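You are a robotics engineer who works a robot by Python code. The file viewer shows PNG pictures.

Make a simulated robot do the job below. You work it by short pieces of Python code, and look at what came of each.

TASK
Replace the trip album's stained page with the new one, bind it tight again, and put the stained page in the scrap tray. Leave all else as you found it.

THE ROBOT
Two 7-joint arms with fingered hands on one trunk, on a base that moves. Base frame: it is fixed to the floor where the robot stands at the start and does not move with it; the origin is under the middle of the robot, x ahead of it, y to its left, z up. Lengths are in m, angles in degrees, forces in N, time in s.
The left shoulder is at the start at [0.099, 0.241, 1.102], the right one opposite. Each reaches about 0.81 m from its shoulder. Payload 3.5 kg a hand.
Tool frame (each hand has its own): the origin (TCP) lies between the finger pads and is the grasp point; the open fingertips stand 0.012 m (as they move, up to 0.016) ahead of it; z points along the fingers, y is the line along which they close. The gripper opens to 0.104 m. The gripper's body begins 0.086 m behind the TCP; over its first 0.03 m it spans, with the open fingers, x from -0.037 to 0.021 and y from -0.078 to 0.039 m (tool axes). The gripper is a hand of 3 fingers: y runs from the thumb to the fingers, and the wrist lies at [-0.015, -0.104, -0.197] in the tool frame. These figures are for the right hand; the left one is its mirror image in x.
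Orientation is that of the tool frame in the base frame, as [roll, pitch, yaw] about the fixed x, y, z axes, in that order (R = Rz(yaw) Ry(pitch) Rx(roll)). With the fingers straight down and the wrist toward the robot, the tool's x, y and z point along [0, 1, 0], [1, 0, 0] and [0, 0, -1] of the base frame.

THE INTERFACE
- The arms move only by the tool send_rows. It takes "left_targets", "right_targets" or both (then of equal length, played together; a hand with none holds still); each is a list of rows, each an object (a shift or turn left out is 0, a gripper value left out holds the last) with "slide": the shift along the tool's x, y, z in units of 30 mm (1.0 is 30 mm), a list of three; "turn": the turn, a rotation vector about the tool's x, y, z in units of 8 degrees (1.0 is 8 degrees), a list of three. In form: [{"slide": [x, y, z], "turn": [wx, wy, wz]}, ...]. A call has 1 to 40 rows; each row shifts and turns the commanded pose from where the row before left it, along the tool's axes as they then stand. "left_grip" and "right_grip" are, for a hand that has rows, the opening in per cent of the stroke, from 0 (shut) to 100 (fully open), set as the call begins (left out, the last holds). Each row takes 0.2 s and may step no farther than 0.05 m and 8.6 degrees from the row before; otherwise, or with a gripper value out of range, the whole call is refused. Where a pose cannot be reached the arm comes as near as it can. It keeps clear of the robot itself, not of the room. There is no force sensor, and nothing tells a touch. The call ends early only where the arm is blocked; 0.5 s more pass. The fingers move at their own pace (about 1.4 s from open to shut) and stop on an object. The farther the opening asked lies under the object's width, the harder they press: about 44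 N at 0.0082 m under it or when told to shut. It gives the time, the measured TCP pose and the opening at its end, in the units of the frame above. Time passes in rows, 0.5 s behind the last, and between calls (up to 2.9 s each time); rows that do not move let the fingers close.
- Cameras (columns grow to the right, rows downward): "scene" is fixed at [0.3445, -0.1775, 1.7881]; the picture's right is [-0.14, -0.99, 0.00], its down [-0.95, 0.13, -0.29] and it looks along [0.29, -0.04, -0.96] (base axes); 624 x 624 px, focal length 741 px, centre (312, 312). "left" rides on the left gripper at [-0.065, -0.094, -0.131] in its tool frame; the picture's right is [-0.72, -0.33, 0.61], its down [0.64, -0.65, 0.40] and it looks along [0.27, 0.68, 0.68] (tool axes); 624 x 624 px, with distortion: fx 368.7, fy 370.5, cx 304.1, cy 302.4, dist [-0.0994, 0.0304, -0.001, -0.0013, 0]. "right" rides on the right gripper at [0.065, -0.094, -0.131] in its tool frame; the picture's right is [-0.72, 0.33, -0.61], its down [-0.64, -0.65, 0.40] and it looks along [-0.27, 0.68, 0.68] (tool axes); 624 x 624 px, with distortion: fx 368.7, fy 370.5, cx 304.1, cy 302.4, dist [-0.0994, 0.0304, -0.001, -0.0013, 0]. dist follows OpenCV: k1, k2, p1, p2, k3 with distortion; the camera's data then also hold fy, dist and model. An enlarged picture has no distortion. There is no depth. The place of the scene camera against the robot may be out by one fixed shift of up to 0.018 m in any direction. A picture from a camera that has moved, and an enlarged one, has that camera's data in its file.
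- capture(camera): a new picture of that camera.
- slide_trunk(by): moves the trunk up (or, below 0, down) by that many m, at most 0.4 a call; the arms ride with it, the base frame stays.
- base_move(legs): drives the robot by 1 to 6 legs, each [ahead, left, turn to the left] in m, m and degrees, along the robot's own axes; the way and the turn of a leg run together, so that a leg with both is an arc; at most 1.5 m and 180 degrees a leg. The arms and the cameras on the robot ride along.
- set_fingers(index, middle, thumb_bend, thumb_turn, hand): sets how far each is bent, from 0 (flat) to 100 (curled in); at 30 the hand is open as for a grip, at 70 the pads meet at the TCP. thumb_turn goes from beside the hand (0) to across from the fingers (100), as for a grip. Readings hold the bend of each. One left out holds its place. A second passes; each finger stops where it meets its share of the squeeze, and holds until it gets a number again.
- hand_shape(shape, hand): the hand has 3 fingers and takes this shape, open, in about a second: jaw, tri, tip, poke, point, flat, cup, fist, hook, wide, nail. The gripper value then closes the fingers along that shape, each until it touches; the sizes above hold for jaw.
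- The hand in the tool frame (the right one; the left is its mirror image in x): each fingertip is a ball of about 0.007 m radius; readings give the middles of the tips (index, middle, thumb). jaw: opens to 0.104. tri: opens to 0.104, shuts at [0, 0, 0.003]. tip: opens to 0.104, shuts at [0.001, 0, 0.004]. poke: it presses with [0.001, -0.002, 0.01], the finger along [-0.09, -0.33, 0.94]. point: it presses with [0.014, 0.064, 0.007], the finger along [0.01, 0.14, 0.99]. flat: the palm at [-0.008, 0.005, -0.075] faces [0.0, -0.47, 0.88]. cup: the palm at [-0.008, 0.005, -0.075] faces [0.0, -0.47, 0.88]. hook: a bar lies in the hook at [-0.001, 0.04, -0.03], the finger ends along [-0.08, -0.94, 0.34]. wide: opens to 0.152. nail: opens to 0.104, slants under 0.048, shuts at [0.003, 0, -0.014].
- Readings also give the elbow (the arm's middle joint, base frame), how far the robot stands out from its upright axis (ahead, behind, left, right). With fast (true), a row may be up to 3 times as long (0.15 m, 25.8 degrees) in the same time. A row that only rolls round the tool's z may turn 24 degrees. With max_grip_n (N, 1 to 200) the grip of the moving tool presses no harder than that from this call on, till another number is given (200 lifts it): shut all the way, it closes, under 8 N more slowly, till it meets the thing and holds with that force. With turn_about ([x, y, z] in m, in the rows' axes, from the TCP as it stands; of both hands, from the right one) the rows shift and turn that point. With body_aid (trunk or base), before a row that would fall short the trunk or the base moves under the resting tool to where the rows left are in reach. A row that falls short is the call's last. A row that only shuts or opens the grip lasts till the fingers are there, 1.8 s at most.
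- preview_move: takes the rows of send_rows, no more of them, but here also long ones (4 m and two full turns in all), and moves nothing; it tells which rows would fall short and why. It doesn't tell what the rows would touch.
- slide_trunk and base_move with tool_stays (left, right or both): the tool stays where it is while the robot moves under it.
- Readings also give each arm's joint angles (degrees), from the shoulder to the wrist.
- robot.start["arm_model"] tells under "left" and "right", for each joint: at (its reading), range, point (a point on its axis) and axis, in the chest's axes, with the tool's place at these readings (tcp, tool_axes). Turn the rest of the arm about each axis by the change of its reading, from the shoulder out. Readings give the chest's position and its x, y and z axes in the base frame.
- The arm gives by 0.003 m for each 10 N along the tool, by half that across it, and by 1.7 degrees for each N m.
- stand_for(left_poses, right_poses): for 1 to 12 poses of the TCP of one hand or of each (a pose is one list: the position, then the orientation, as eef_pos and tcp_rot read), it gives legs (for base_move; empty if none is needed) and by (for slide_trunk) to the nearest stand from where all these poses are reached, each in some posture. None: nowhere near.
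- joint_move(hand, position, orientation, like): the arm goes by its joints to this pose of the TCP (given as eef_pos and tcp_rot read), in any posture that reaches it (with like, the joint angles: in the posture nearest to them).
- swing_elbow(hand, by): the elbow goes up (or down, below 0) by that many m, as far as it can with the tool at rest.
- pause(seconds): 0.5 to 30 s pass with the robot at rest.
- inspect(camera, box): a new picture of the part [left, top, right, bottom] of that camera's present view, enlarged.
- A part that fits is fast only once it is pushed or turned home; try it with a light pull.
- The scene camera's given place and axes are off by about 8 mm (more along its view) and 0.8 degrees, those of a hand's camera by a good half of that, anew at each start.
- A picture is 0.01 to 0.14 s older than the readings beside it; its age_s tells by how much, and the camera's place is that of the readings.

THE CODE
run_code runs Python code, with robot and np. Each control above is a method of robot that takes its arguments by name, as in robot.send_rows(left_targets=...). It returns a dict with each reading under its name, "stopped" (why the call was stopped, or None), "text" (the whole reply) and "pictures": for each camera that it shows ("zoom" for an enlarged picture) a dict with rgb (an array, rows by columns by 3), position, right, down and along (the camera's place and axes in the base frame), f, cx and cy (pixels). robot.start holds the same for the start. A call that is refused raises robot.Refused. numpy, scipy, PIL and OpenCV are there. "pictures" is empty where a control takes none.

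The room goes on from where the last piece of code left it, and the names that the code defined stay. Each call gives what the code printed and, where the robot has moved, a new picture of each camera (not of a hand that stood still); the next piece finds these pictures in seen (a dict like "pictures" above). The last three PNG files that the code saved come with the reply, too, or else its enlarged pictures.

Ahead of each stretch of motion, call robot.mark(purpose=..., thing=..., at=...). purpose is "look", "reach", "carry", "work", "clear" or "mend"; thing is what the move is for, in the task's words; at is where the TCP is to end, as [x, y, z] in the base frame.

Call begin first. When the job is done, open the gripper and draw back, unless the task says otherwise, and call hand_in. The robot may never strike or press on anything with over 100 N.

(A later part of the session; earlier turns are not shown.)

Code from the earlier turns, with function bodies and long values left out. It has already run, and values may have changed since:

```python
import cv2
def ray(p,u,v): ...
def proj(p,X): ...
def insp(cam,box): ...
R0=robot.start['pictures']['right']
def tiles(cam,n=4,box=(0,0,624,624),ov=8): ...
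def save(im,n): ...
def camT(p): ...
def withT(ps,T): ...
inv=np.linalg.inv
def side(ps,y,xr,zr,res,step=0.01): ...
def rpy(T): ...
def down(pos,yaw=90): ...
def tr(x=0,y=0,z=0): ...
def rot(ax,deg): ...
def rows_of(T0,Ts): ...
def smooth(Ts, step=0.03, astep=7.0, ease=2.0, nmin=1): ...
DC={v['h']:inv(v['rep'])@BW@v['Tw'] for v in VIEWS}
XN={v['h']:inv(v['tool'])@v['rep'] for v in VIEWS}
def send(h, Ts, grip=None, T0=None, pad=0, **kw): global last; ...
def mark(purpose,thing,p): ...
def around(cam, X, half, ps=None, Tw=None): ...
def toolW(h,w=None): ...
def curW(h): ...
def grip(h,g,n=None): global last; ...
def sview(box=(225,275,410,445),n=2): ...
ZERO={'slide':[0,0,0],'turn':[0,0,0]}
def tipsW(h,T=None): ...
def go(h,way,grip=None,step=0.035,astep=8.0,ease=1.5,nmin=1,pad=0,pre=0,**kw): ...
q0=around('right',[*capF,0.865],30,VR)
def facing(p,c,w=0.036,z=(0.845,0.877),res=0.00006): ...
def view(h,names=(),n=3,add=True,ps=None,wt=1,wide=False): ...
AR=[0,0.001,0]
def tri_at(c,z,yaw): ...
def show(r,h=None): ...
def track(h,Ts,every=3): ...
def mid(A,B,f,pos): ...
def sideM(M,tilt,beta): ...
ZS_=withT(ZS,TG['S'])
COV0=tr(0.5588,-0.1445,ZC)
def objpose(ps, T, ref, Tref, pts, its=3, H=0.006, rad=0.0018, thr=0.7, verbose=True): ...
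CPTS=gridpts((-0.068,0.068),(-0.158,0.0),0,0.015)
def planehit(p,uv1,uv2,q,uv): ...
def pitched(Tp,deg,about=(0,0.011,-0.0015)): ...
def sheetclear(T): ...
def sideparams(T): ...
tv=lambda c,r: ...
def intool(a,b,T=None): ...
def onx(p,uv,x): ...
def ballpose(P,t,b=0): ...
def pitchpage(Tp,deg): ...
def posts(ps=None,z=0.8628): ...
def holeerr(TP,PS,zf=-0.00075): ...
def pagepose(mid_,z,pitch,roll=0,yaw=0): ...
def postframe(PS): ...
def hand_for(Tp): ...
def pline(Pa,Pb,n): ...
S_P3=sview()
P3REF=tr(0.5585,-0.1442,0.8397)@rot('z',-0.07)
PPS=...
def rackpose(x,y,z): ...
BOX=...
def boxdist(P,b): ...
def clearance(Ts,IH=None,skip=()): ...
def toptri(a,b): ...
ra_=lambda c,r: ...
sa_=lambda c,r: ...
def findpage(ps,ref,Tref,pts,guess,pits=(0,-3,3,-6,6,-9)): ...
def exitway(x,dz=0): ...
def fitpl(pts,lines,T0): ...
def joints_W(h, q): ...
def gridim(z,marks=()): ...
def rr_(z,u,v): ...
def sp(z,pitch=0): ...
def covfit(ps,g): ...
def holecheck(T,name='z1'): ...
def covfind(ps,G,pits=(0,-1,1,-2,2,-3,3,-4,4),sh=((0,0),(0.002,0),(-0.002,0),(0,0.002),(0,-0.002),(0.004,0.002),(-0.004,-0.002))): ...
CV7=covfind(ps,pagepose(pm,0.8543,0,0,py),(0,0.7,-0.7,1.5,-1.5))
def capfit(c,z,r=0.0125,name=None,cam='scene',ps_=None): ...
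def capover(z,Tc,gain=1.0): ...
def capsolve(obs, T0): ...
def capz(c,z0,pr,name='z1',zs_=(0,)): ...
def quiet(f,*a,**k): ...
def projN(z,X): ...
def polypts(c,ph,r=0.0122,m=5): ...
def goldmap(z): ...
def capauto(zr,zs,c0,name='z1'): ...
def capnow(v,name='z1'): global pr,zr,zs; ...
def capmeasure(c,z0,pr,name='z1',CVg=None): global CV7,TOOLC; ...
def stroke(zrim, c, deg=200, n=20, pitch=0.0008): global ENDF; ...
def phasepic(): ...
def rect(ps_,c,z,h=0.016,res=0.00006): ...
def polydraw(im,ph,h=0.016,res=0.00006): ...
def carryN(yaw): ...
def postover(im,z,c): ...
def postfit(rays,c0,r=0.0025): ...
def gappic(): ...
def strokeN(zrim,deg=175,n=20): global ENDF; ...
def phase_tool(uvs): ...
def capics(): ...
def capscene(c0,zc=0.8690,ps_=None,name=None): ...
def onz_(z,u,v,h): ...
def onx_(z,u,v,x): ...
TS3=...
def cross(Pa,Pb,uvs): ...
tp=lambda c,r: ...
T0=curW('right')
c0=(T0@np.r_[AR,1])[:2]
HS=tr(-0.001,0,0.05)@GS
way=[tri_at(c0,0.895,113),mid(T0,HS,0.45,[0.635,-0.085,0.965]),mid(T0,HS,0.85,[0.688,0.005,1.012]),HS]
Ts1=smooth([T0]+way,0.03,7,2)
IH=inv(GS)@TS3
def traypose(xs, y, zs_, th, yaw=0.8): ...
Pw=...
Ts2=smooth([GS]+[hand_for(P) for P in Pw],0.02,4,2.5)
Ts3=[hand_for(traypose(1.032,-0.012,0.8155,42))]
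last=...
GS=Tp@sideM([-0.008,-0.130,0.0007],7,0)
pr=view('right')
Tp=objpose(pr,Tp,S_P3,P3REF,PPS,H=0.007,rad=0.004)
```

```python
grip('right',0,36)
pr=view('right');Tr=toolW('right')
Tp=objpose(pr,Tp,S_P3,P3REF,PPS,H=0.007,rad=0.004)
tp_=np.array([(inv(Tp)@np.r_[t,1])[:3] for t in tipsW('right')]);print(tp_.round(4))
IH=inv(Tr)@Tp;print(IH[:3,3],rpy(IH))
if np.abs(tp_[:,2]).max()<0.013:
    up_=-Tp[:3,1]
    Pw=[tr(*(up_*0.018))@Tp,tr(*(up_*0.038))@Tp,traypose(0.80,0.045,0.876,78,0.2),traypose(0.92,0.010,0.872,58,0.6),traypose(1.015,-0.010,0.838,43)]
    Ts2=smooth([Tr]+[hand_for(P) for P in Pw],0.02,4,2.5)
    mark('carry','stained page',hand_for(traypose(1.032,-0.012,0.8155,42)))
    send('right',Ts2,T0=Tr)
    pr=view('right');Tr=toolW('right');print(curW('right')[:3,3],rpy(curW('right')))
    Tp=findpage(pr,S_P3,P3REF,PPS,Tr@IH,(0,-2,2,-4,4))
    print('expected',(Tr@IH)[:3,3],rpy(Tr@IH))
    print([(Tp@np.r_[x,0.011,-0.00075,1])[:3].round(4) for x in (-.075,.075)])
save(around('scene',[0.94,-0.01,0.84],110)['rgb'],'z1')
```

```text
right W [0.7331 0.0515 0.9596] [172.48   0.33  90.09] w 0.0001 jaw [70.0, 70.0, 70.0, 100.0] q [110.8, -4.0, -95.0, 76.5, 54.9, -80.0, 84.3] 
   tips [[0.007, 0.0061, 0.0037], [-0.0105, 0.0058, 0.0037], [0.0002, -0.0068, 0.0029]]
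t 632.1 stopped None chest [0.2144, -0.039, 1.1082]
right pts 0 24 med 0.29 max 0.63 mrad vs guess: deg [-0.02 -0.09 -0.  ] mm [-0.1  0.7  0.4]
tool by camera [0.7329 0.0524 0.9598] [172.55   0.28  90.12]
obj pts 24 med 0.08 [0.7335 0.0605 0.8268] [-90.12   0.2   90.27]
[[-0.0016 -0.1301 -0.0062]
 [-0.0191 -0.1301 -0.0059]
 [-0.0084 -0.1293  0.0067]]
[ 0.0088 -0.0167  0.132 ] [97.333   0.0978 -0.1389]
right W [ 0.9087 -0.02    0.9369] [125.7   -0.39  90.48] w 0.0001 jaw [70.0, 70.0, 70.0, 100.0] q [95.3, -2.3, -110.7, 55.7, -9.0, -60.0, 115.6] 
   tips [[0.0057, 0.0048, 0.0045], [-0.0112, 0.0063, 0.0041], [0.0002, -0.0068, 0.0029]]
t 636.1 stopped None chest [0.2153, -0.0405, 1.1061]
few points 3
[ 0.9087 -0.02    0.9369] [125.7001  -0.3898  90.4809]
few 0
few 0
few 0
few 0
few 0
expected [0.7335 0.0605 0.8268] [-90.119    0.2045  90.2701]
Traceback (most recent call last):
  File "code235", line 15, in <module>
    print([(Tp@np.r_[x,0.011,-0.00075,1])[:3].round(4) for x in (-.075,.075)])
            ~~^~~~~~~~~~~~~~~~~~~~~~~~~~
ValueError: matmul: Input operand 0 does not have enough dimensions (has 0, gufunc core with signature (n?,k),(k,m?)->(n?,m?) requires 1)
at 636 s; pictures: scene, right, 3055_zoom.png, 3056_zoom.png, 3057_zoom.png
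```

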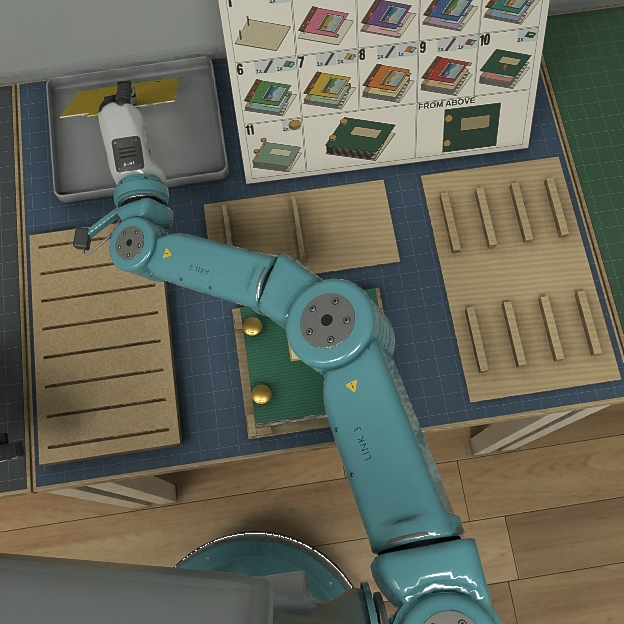

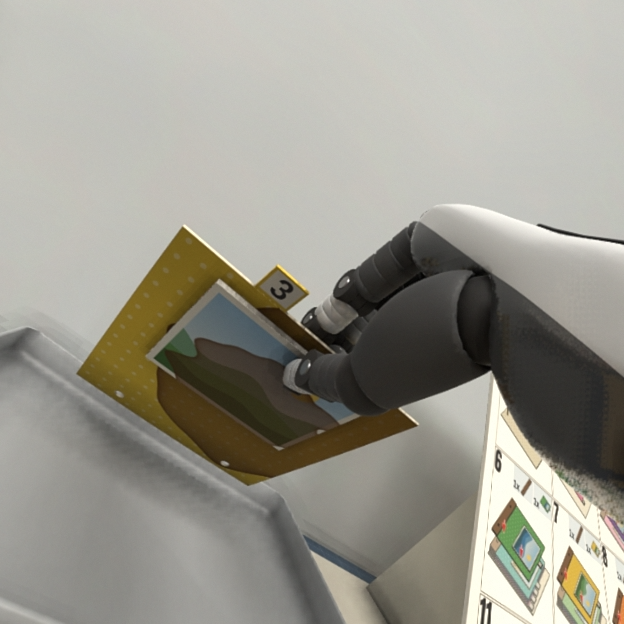

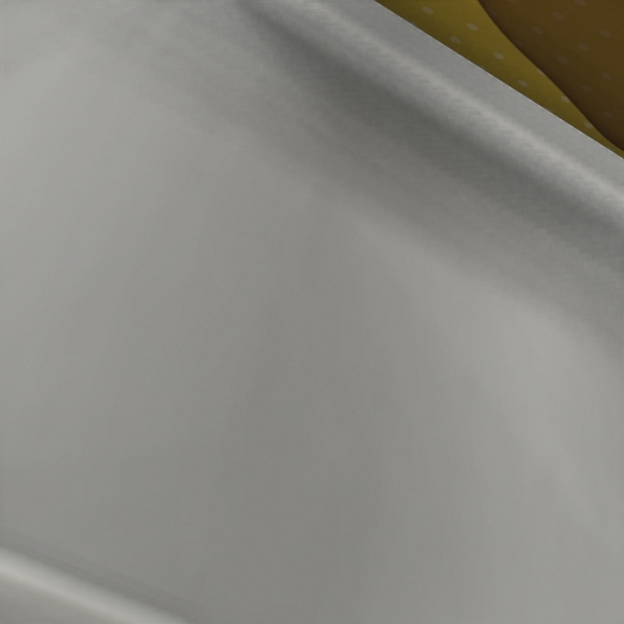

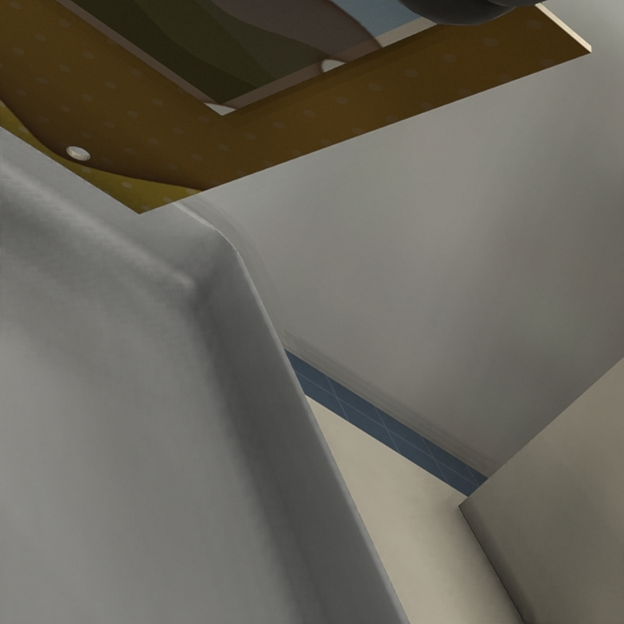

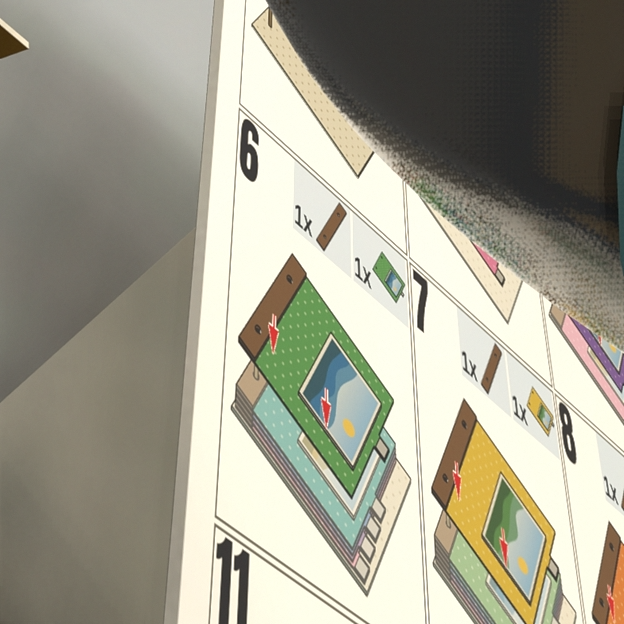

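```python
Tr=curW('right')
Tp=findpage(pr,S_P3,P3REF,PPS,Tr@IH,(0,-2,2,-4,4))
print('expected',(Tr@IH)[:3,3],rpy(Tr@IH))
if Tp is None: Tp=Tr@IH
cs=[(Tp@np.r_[x,y,-0.0015,1])[:3] for x,y in ((-.075,.011),(.075,.011),(-.075,-.147),(.075,-.147))];print(np.round(cs,4))
zt=around('scene',[0.97,-0.01,0.86],75);im=zt['rgb'].copy()
for c in cs:
    u,v=proj(zt,c);cv2.drawMarker(im,(int(round(u)),int(round(v))),(255,0,255),cv2.MARKER_CROSS,12,1)
save(im,'z1')
```

```text
obj pts 25 med 0.06 [ 1.0047 -0.0116  0.845 ] [-135.96    0.27   90.71]
expected [ 1.006  -0.0099  0.8465] [-136.9679   -0.334    90.6414]
[[ 1.0146 -0.0865  0.8388]
 [ 1.0128  0.0635  0.8381]
 [ 0.901  -0.0874  0.9486]
 [ 0.8992  0.0626  0.9479]]
at 636 s; pictures: z1.png
```

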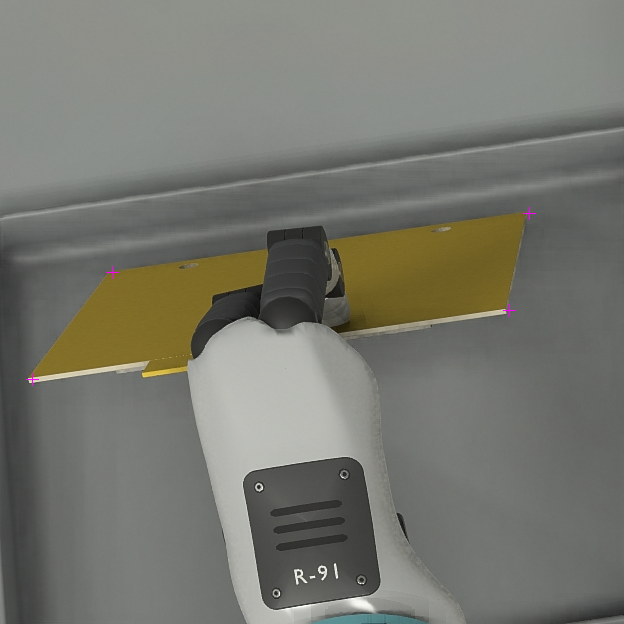

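```python
IH=inv(Tr)@Tp
XS,YS,ZF=1.033,-0.012,0.8138
Pd=traypose(XS,YS,ZF,44)
Ts=smooth([Tr,hand_for(traypose(1.029,YS,0.826,44)),hand_for(Pd)],0.008,3,1.5);print(len(Ts))
mark('carry','stained page',Ts[-1])
send('right',Ts,T0=Tr)
def pagecheck(guess,name='z1',pits=(0,-2,2,-4,4)):
    global Tr,Tp,pr
    Tr=curW('right');pr=withT(tiles('right',3),Tr@XN['right']@DC['right'])
    T=findpage(pr,S_P3,P3REF,PPS,guess,pits)
    Tp=guess if T is None else T
    cs=[(Tp@np.r_[x,y,-0.0015,1])[:3] for x,y in ((-.075,.011),(.075,.011),(-.075,-.147),(.075,-.147))];print(np.round(cs,4))
    print('tips in page frame',[(inv(Tp)@np.r_[t,1])[:3].round(4) for t in tipsW('right',Tr)])
    zt=around('scene',[0.97,-0.01,0.86],75);im=zt['rgb'].copy()
    for c in cs:
        u,v=proj(zt,c);cv2.drawMarker(im,(int(round(u)),int(round(v))),(255,0,255),cv2.MARKER_CROSS,12,1)
    save(im,name)
pagecheck(curW('right')@IH)
```

```text
6
right W [ 0.9288 -0.0215  0.9136] [125.78  -0.29  90.4 ] w 0.0001 jaw [70.0, 70.0, 70.0, 100.0] q [86.8, -6.5, -99.6, 40.6, -20.9, -50.6, 113.6] 
   tips [[0.0057, 0.0048, 0.0045], [-0.0112, 0.0063, 0.0041], [0.0002, -0.0068, 0.0029]]
t 637.8 stopped None chest [0.2155, -0.0406, 1.1063]
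obj pts 23 med 0.14 [ 1.0254 -0.0121  0.8223] [-136.39    0.14   90.95]
[[ 1.0356 -0.0869  0.816 ]
 [ 1.0331  0.0631  0.8157]
 [ 0.9212 -0.0885  0.925 ]
 [ 0.9188  0.0614  0.9246]]
tips in page frame [array([-0.0024, -0.1292, -0.0048]), array([-0.0193, -0.1298, -0.006 ]), array([-0.0078, -0.1292,  0.007 ])]
at 638 s; pictures: scene, right, z1.png
```

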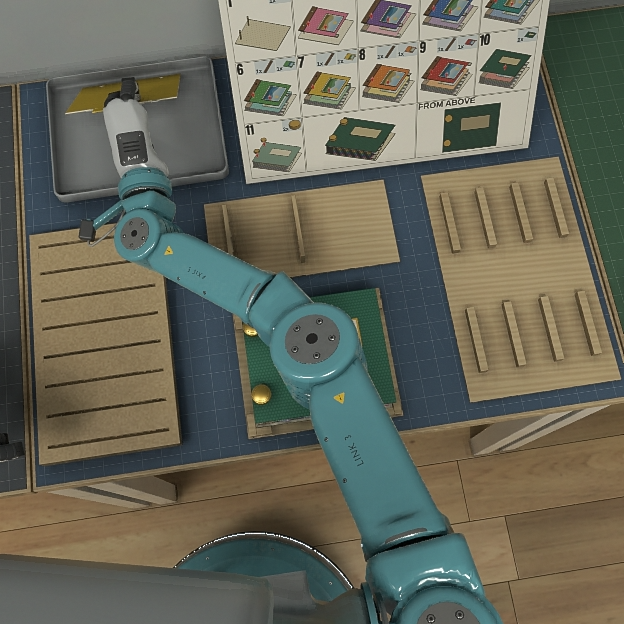

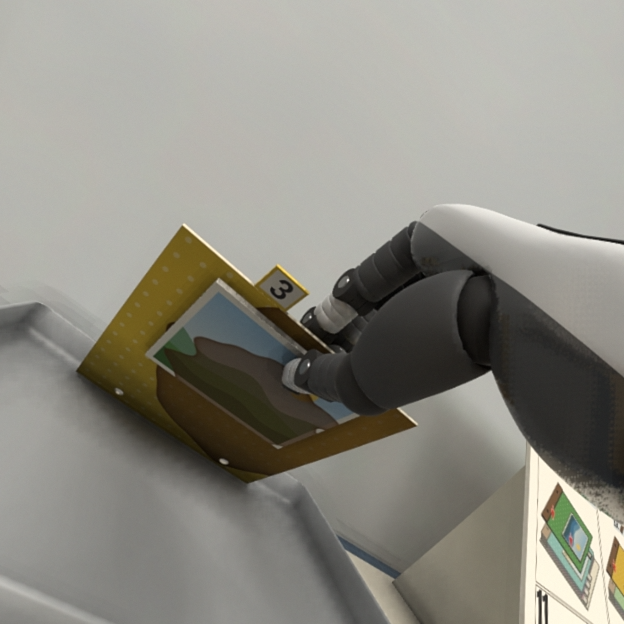

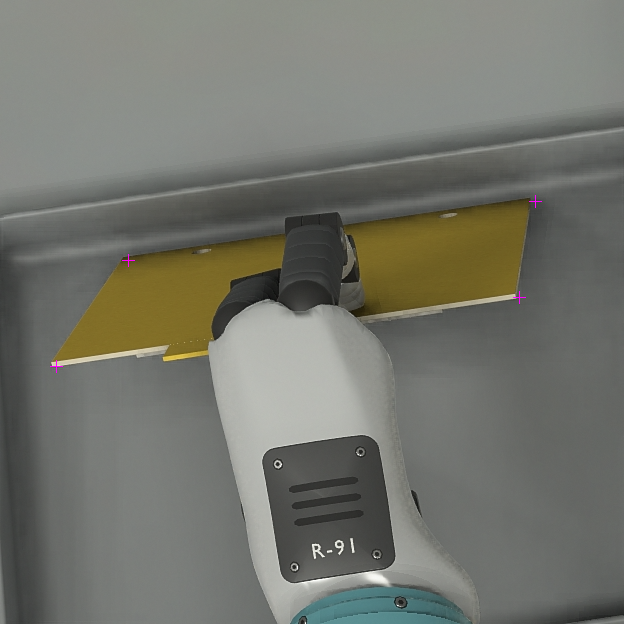

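```python
SP0=(Tp@np.r_[0,0.011,0,1])[:3];print(SP0)
TB=np.array([0.0003,-0.0165,0.003])
def thumbat(r,th,nrm_,t=37):
    P=tr(*SP0)@rot('z',0.9)@rot('y',-(90-th))@rackpose(0,0,0)
    b=(P@np.r_[-0.008,-r,nrm_,1])[:3]
    T=rot('z',0.6)@rot('y',-(90-t))@down([0,0,0],90);T[:3,3]=b-T[:3,:3]@TB;return T
print(rpy(thumbat(0.14,40,0.01)),thumbat(0.14,40,0.01)[:3,3])
mark('clear','stained page',thumbat(0.19,22,0.007))
grip('right',16,12)
T0=curW('right')
Ts=smooth([T0,thumbat(0.149,39.5,0.0095),thumbat(0.1565,37.5,0.007)],0.004,2,1);print(len(Ts))
send('right',Ts,T0=T0)
pagecheck(traypose(SP0[0],SP0[1],SP0[2],37.5,0.9),pits=(0,-1,1,-2,2))
```

```text
[ 1.0333 -0.0119  0.8148]
[127.    0.   90.6] [ 0.9273 -0.0219  0.9121]
right W [ 0.9288 -0.0217  0.9137] [125.74  -0.27  90.4 ] w 0.0151 jaw [63.0, 63.0, 64.0, 100.0] q [86.9, -6.5, -99.6, 40.6, -20.9, -50.6, 113.6] 
   tips [[0.0073, 0.0151, 0.0053], [-0.0111, 0.0162, 0.004], [-0.0002, -0.0169, 0.0028]]
t 639.1 stopped None chest [0.2155, -0.0405, 1.1063]
6
right W [ 0.9138 -0.0238  0.9183] [126.54  -0.47  90.73] w 0.0151 jaw [63.0, 63.0, 64.0, 100.0] q [85.5, -1.6, -94.9, 51.3, -21.6, -54.8, 108.0] 
   tips [[0.0072, 0.0161, 0.0042], [-0.0111, 0.0162, 0.004], [-0.0002, -0.0169, 0.0028]]
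t 640.7 stopped None chest [0.2141, -0.0401, 1.1091]
obj pts 6 med 0.92 [ 1.0318 -0.0132  0.8177] [-140.81   -0.85   90.04]
[[ 1.0413 -0.0881  0.8108]
 [ 1.0412  0.0619  0.813 ]
 [ 0.9189 -0.0897  0.9106]
 [ 0.9188  0.0603  0.9128]]
tips in page frame [array([-0.0016, -0.1517, -0.0198]), array([-0.0199, -0.1518, -0.0201]), array([-0.0094, -0.1515,  0.0132])]
at 641 s; pictures: scene, right, z1.png
```

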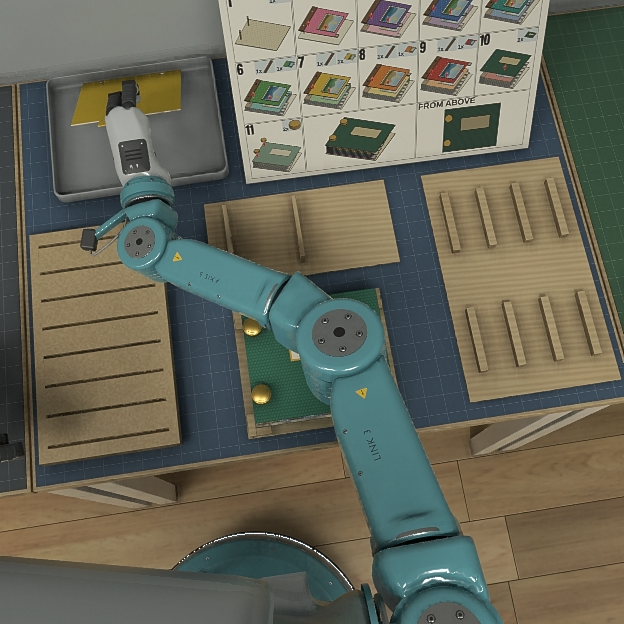

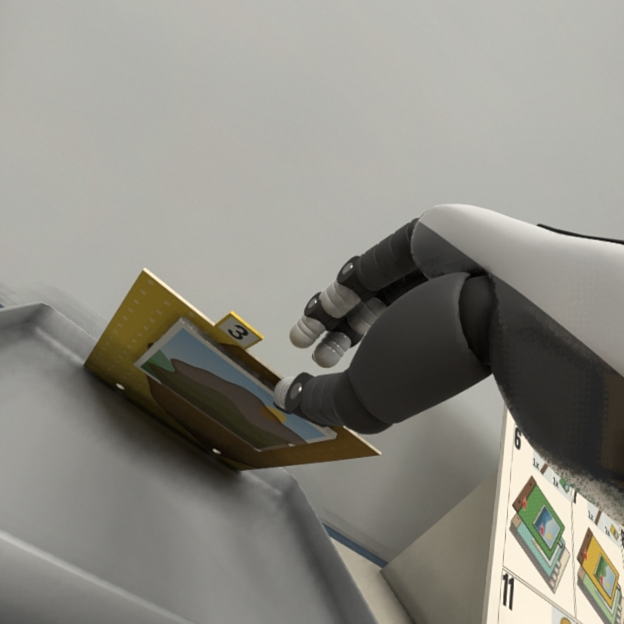

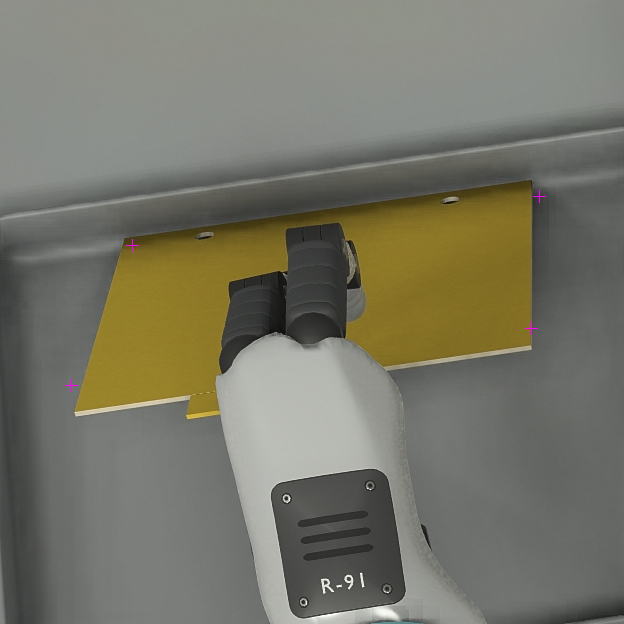

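```python
zt=around('scene',[0.97,-0.01,0.86],75)
Tr=curW('right');pr=withT(tiles('right',3),Tr@XN['right']@DC['right'])
zq=withT(insp('right',[230,330,350,450]),camT(pr[0]))
save(zt['rgb'],'z1');save(zq['rgb'],'z2')
pts=[(*ray(zt,*uv),np.array(X)) for uv,X in (((123,239),(.075,.011,-.0015)),((531,180.5),(-.075,.011,-.0015)),((75,412),(.075,-.147,-.0015)),((532,345.5),(-.075,-.147,-.0015)))]
Rf=withT(R0,camT(pr[0]))
pts+=[(*ray(Rf,*uv),np.array(X)) for uv,X in (((84,366),(.075,.011,0)),((243,470),(-.075,.011,0)),((144,269),(.075,-.147,0)),((381,455),(-.075,-.147,0)))]
Tp=fitpl(pts,[],traypose(1.043,-0.011,0.814,34))
print([(Tp@np.r_[x,y,0,1])[:3].round(4) for x,y in ((-.075,.011),(.075,.011),(0,-.147))])
print('tips in page frame',[(inv(Tp)@np.r_[t,1])[:3].round(4) for t in tipsW('right',Tr)])
```

```text
fit [ 1.0331 -0.0127  0.8221] [-145.39    0.18   90.85] max res 1.68
[array([ 1.0432, -0.0876,  0.8161]), array([1.041 , 0.0624, 0.8156]), array([ 0.9121, -0.0143,  0.9056])]
tips in page frame [array([-0.0025, -0.1482, -0.0274]), array([-0.0208, -0.1483, -0.0273]), array([-0.0096, -0.1507,  0.0056])]
at 641 s; pictures: z1.png, z2.png
```

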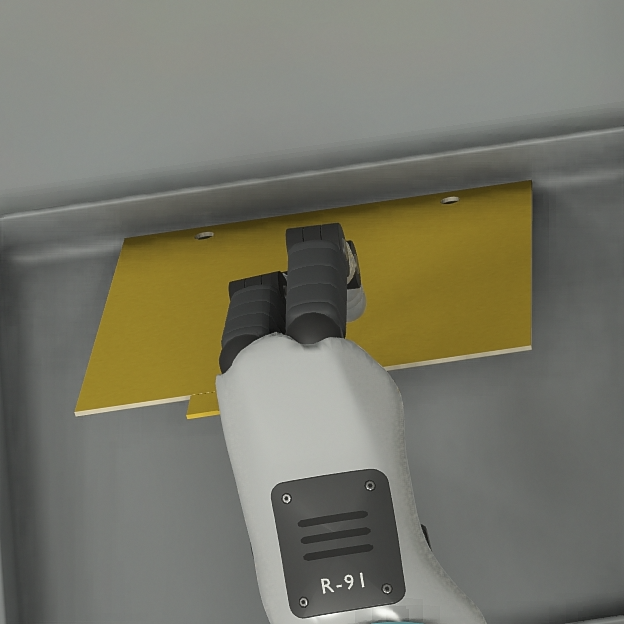

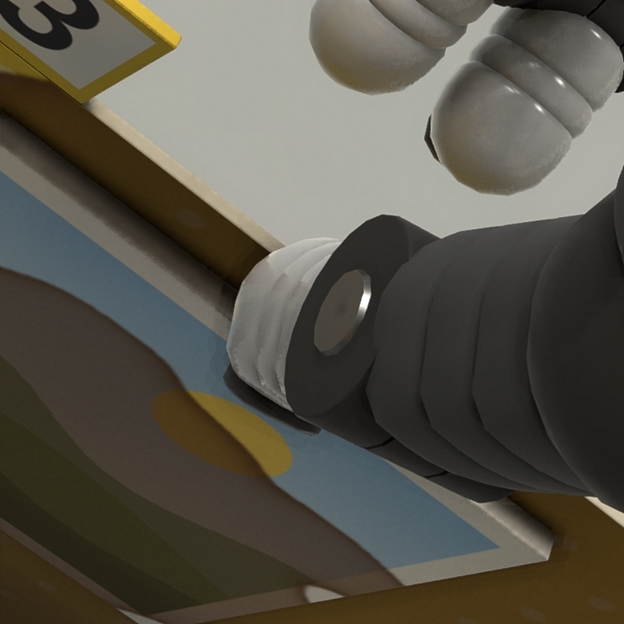

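```python
SP0=(Tp@np.r_[0,0.011,0,1])[:3]
T0=curW('right')
def thumbat(r,th,nrm_,t=37):
    P=tr(*SP0)@rot('z',0.85)@rot('y',-(90-th))@rackpose(0,0,0)
    b=(P@np.r_[-0.0096,-r,nrm_,1])[:3]
    T=rot('z',0.7)@rot('y',-(90-t))@down([0,0,0],90);T[:3,3]=b-T[:3,:3]@np.array([-0.0002,-0.0169,0.0028]);return T
print(thumbat(0.1617,34.6,0.0056,36.5)[:3,3],T0[:3,3])
way=[thumbat(0.1610,th,0.0060,t) for th,t in ((31,38.5),(27,41),(23,43.5),(19,46),(15.5,48))]+[thumbat(0.166,14.5,0.005,49),thumbat(0.174,16,0.005,49)]
Ts=smooth([T0]+way,0.0055,2,1.5);print(len(Ts));clearance(Ts,skip=('newpage',))
pv=robot.preview_move(right_targets=rows_of(T0,Ts));print(pv['text'][:40])
if pv['text'].startswith('every'):
    mark('carry','stained page',Ts[-1])
    send('right',Ts,T0=T0)
save(around('scene',[0.94,-0.01,0.82],110)['rgb'],'z1')
```

```text
[ 0.9138 -0.0239  0.9183] [ 0.9138 -0.0238  0.9183]
15
{'rack': (None, np.float64(0.053)), 'album': (None, np.float64(0.177)), 'posts': (None, np.float64(0.207)), 'glue': (None, np.float64(0.186)), 'tray': (None, np.float64(0.024))} sheet 0.126
every row is in reach
right fingertips a
right W [ 0.8832 -0.0227  0.8706] [139.24   0.12  90.84] w 0.0151 jaw [63.0, 63.0, 64.0, 100.0] q [83.5, 1.1, -91.7, 58.6, -8.3, -56.3, 95.7] 
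   tips [[0.0072, 0.0161, 0.0042], [-0.0111, 0.0162, 0.004], [0.0002, -0.0155, 0.0033]]
t 644.0 stopped None chest [0.2141, -0.0401, 1.1091]
at 644 s; pictures: scene, right, z1.png
```

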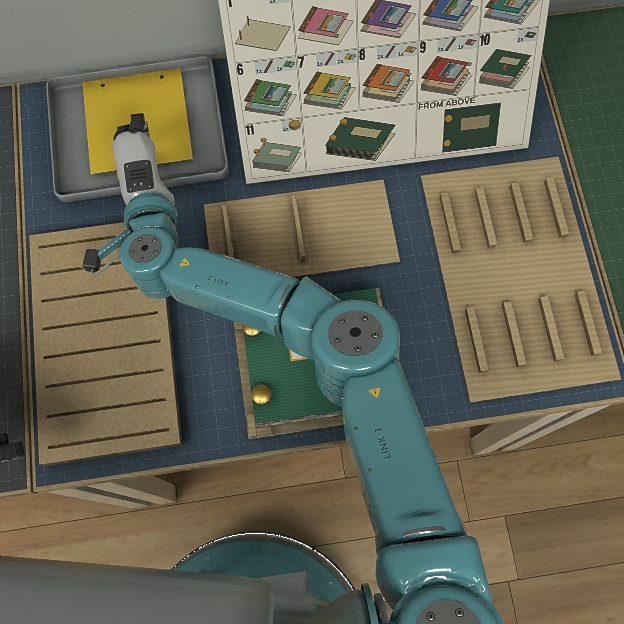

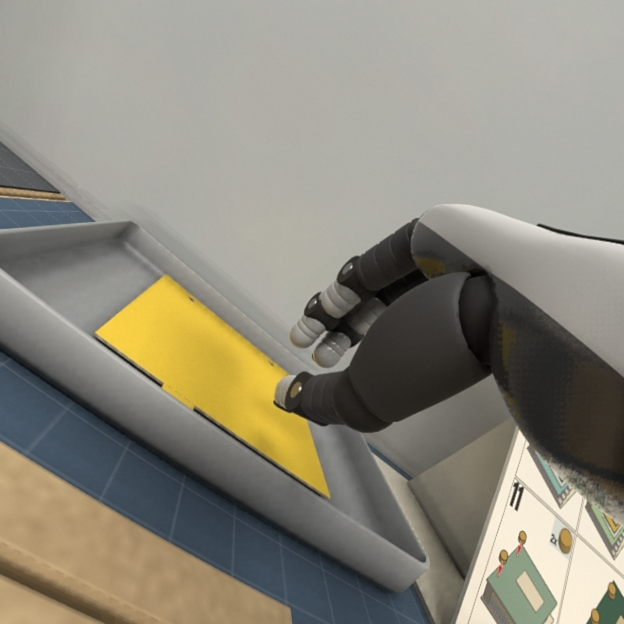

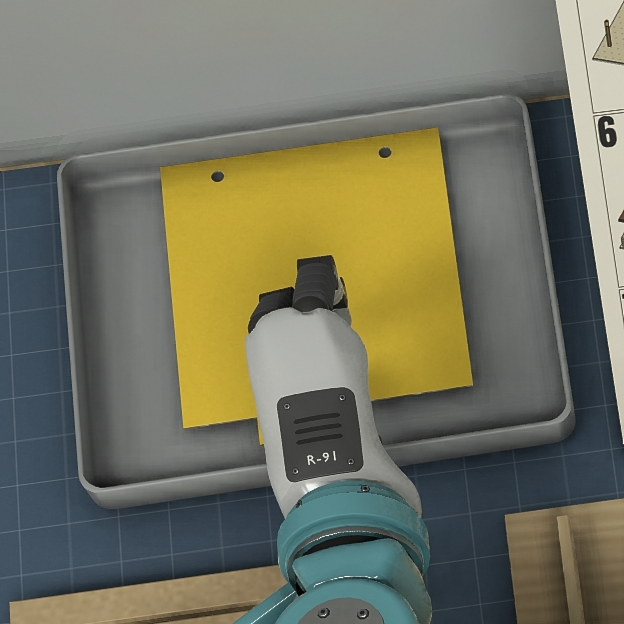

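```python
T0=curW('right');RF=down([0.53,-0.40,1.0],140)
way=[tr(-0.012,0,0.045)@T0,mid(T0,RF,0.3,[0.78,-0.09,0.985]),mid(T0,RF,0.7,[0.64,-0.26,1.005]),RF]
Ts=smooth([T0]+way,0.04,7,2.5);print(len(Ts),track('right',Ts,4));clearance(Ts,skip=('newpage',))
pv=robot.preview_move(right_targets=rows_of(T0,Ts));print(pv['text'][:40])
if pv['text'].startswith('every'):
    mark('clear','stained page',RF)
    rr=rows_of(T0,Ts)
    last=robot.send_rows(right_targets=rr,left_targets=[ZERO]*len(rr),right_grip=100.0,left_grip=100.0);show(last,'right')
save(around('scene',[0.558,-0.22,0.85],110)['rgb'],'z1');save(around('scene',[0.94,-0.01,0.82],110)['rgb'],'z2')
```

```text
0 [ 0.881 -0.023  0.881] [ 79.   2. -81.  61. -13. -57.  87.] 0.0 25
4 [ 0.811 -0.063  0.972] [ 82.  19. -70.  96.  11. -69.  61.] 0.0 42
8 [ 0.709 -0.17   0.999] [ 91.  49. -69. 121.  46. -65.  46.] 0.0 23
12 [ 0.617 -0.289  1.005] [ 89.  76. -61. 126.  85. -60.  11.] 0.0 18
16 [ 0.537 -0.391  1.001] [ 82.  95. -54. 121. 114. -67. -24.] 0.0 23
17 [ 0.53 -0.4   1.  ] [ 81.  97. -54. 120. 116. -68. -27.] 0.0 24
18 17.631910962929666
{'rack': (None, np.float64(0.07)), 'album': (None, np.float64(0.145)), 'posts': (None, np.float64(0.163)), 'glue': (None, np.float64(0.18)), 'tray': (None, np.float64(0.04))} sheet 0.149
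every row is in reach
right fingertips a
right W [ 0.5326 -0.3986  1.0029] [179.83   0.02 139.77] w 0.0957 jaw [31.0, 30.0, 34.0, 97.0] q [109.5, 95.2, -78.7, 120.5, 113.8, -71.6, -24.5] 
   tips [[0.0067, 0.0583, 0.0028], [-0.0113, 0.0586, 0.0039], [0.0, -0.0605, 0.0014]]
t 648.0 stopped None chest [0.2151, -0.0391, 1.1081]
at 649 s; pictures: scene, right, left, z1.png, z2.png
```

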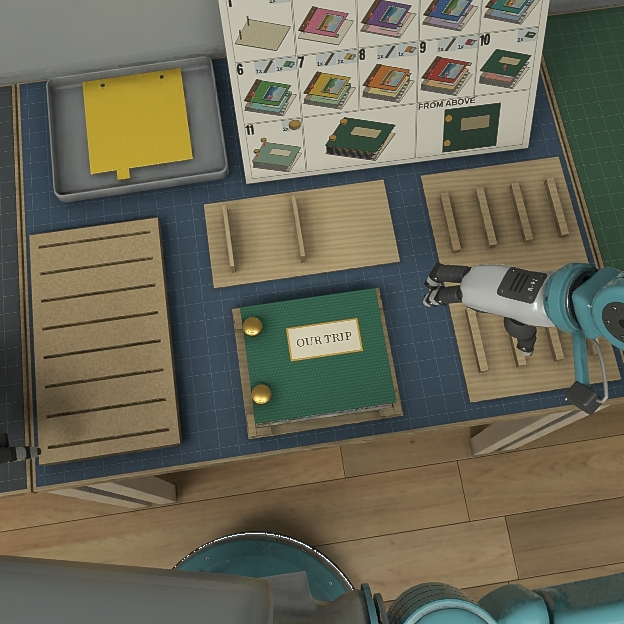

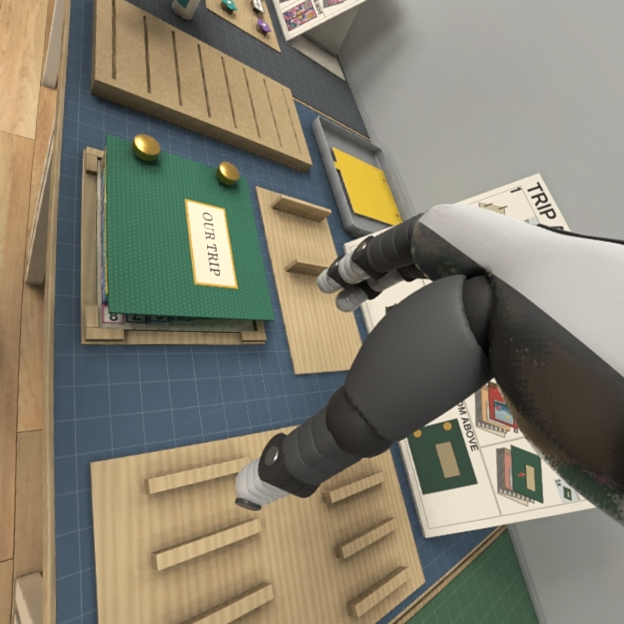

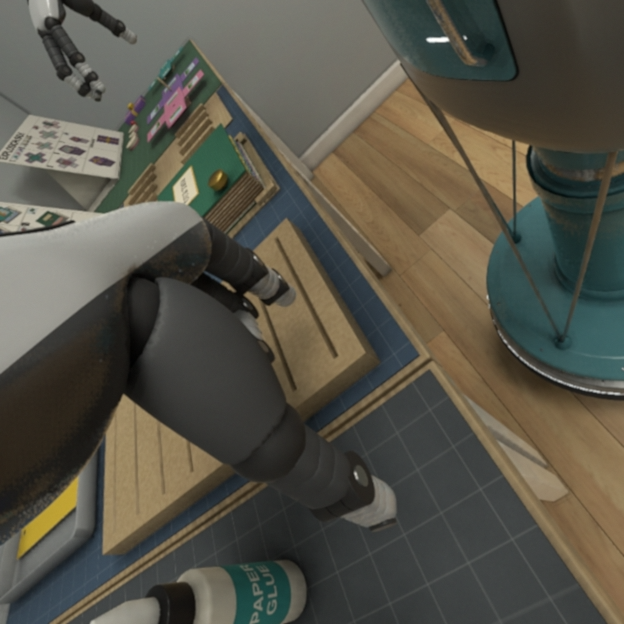

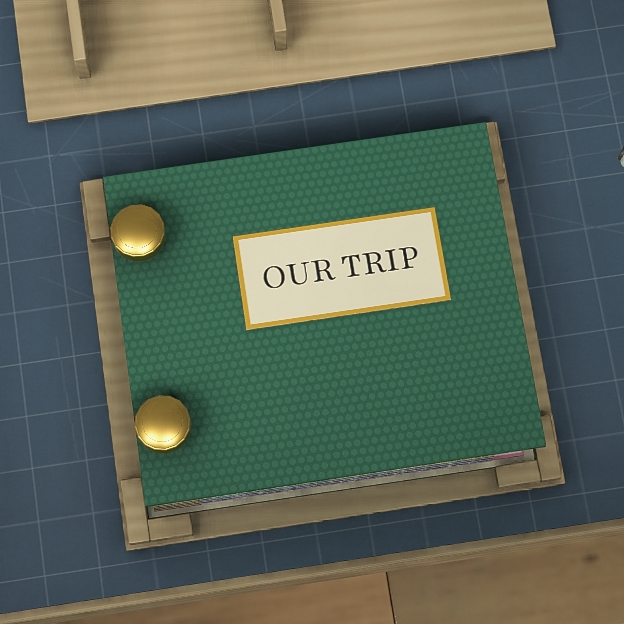

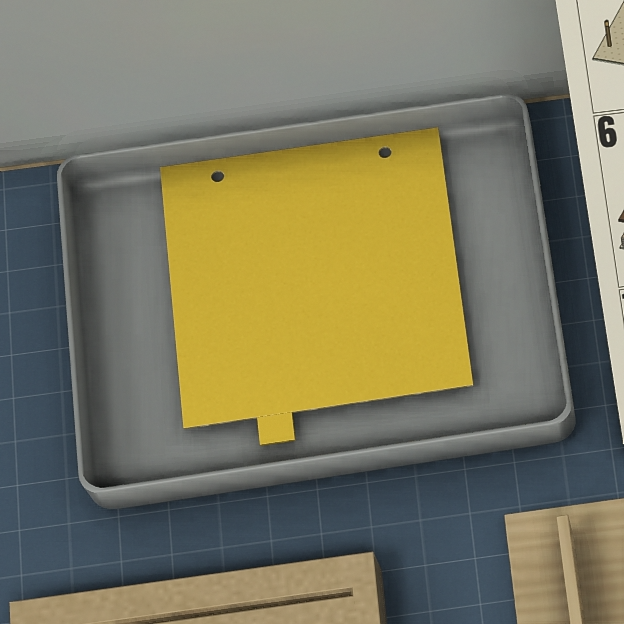

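```python
ps=sview((215,265,425,440),2);CVe=covfind(ps,CV7,(0,))
cF,_=capscene([0.604,-0.1447]);cN,_=capscene([0.514,-0.1445])
pr=view('right',add=False)
CVr=objpose(pr,CVe,ZS_,COV0,CPTS,H=0.006,rad=0.0022)
pr2=withT(pr,CVe@inv(CVr)@camT(pr[0]))
ims=[facing(q0,[0.6040,-0.1446],z=(0.847,0.879))]+[facing(around('right',np.r_[c,0.865],22,pr2),c,z=(0.847,0.879)) for c in (cF,cN)]
print(camT(pr2[0])[:3,3])
save(np.hstack(ims),'z1')
pl=view('left',add=False);zl=around('left',[0.535,-0.135,0.84],45,pl)
save(side([zl],-0.133,(0.475,0.575),(0.812,0.880),0.00012,0.01),'z2')
now=robot.capture(camera='scene')['pictures']['scene']['rgb']
save(np.hstack([robot.start['pictures']['scene']['rgb'],now]),'z3')
```

```text
obj pts 98 med 0.03 [ 0.5586 -0.1456  0.8548] [ 0.08  0.1  -0.13]
centre [ 0.604 -0.145] phase 6.7 apothem 12.312 res 0.025
centre [ 0.5138 -0.1447] phase 22.1 apothem 12.309 res 0.029
right pts 0 88 med 0.38 max 1.44 mrad vs guess: deg [-0.05  0.08 -0.11] mm [-1.1  0.   0.5]
obj pts 89 med 0.10 [ 0.5586 -0.1457  0.8544] [-0.07 -0.03 -0.15]
[ 0.4135 -0.4333  1.1333]
left pts 0 37 med 0.28 max 1.18 mrad vs guess: deg [-0.06  0.01  0.1 ] mm [-0.  -0.1  0.8]
at 661 s; pictures: z1.png, z2.png, z3.png
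```

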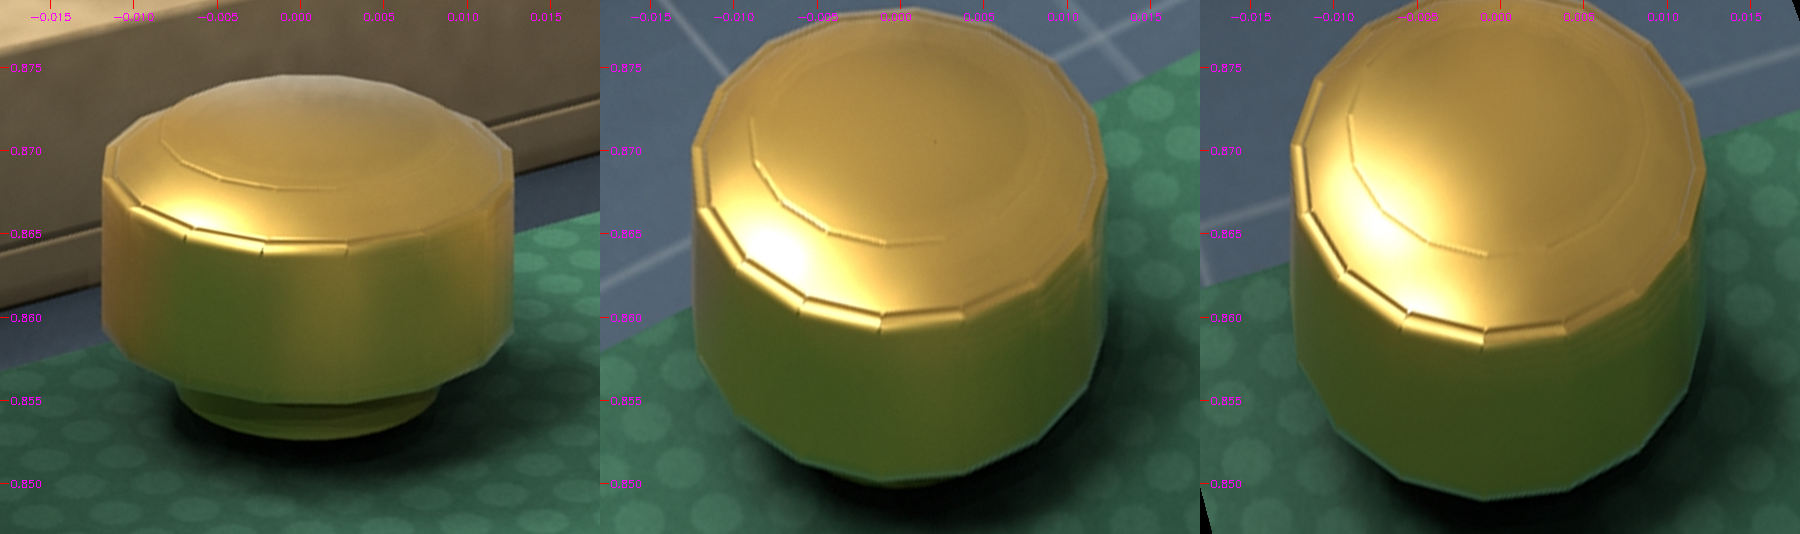

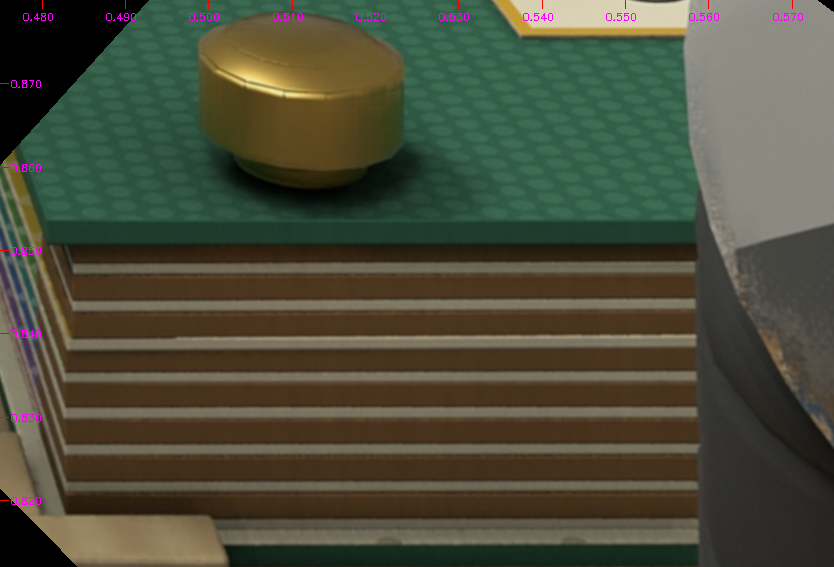

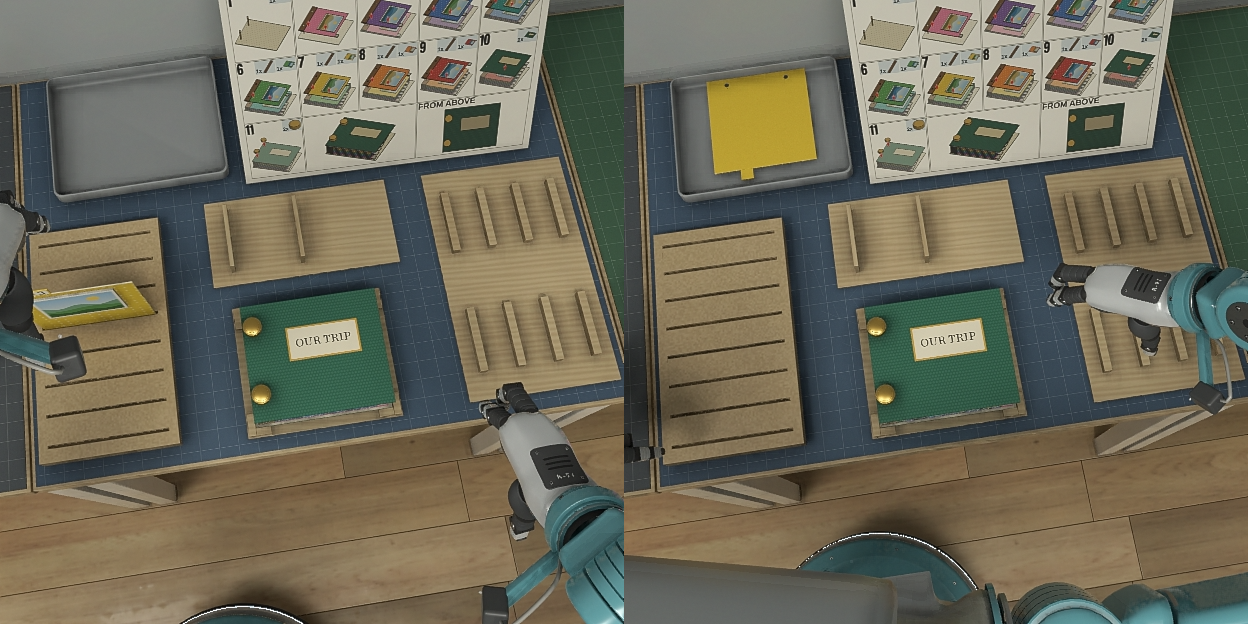

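Request:
hand_in()

```text
Handed in.
```

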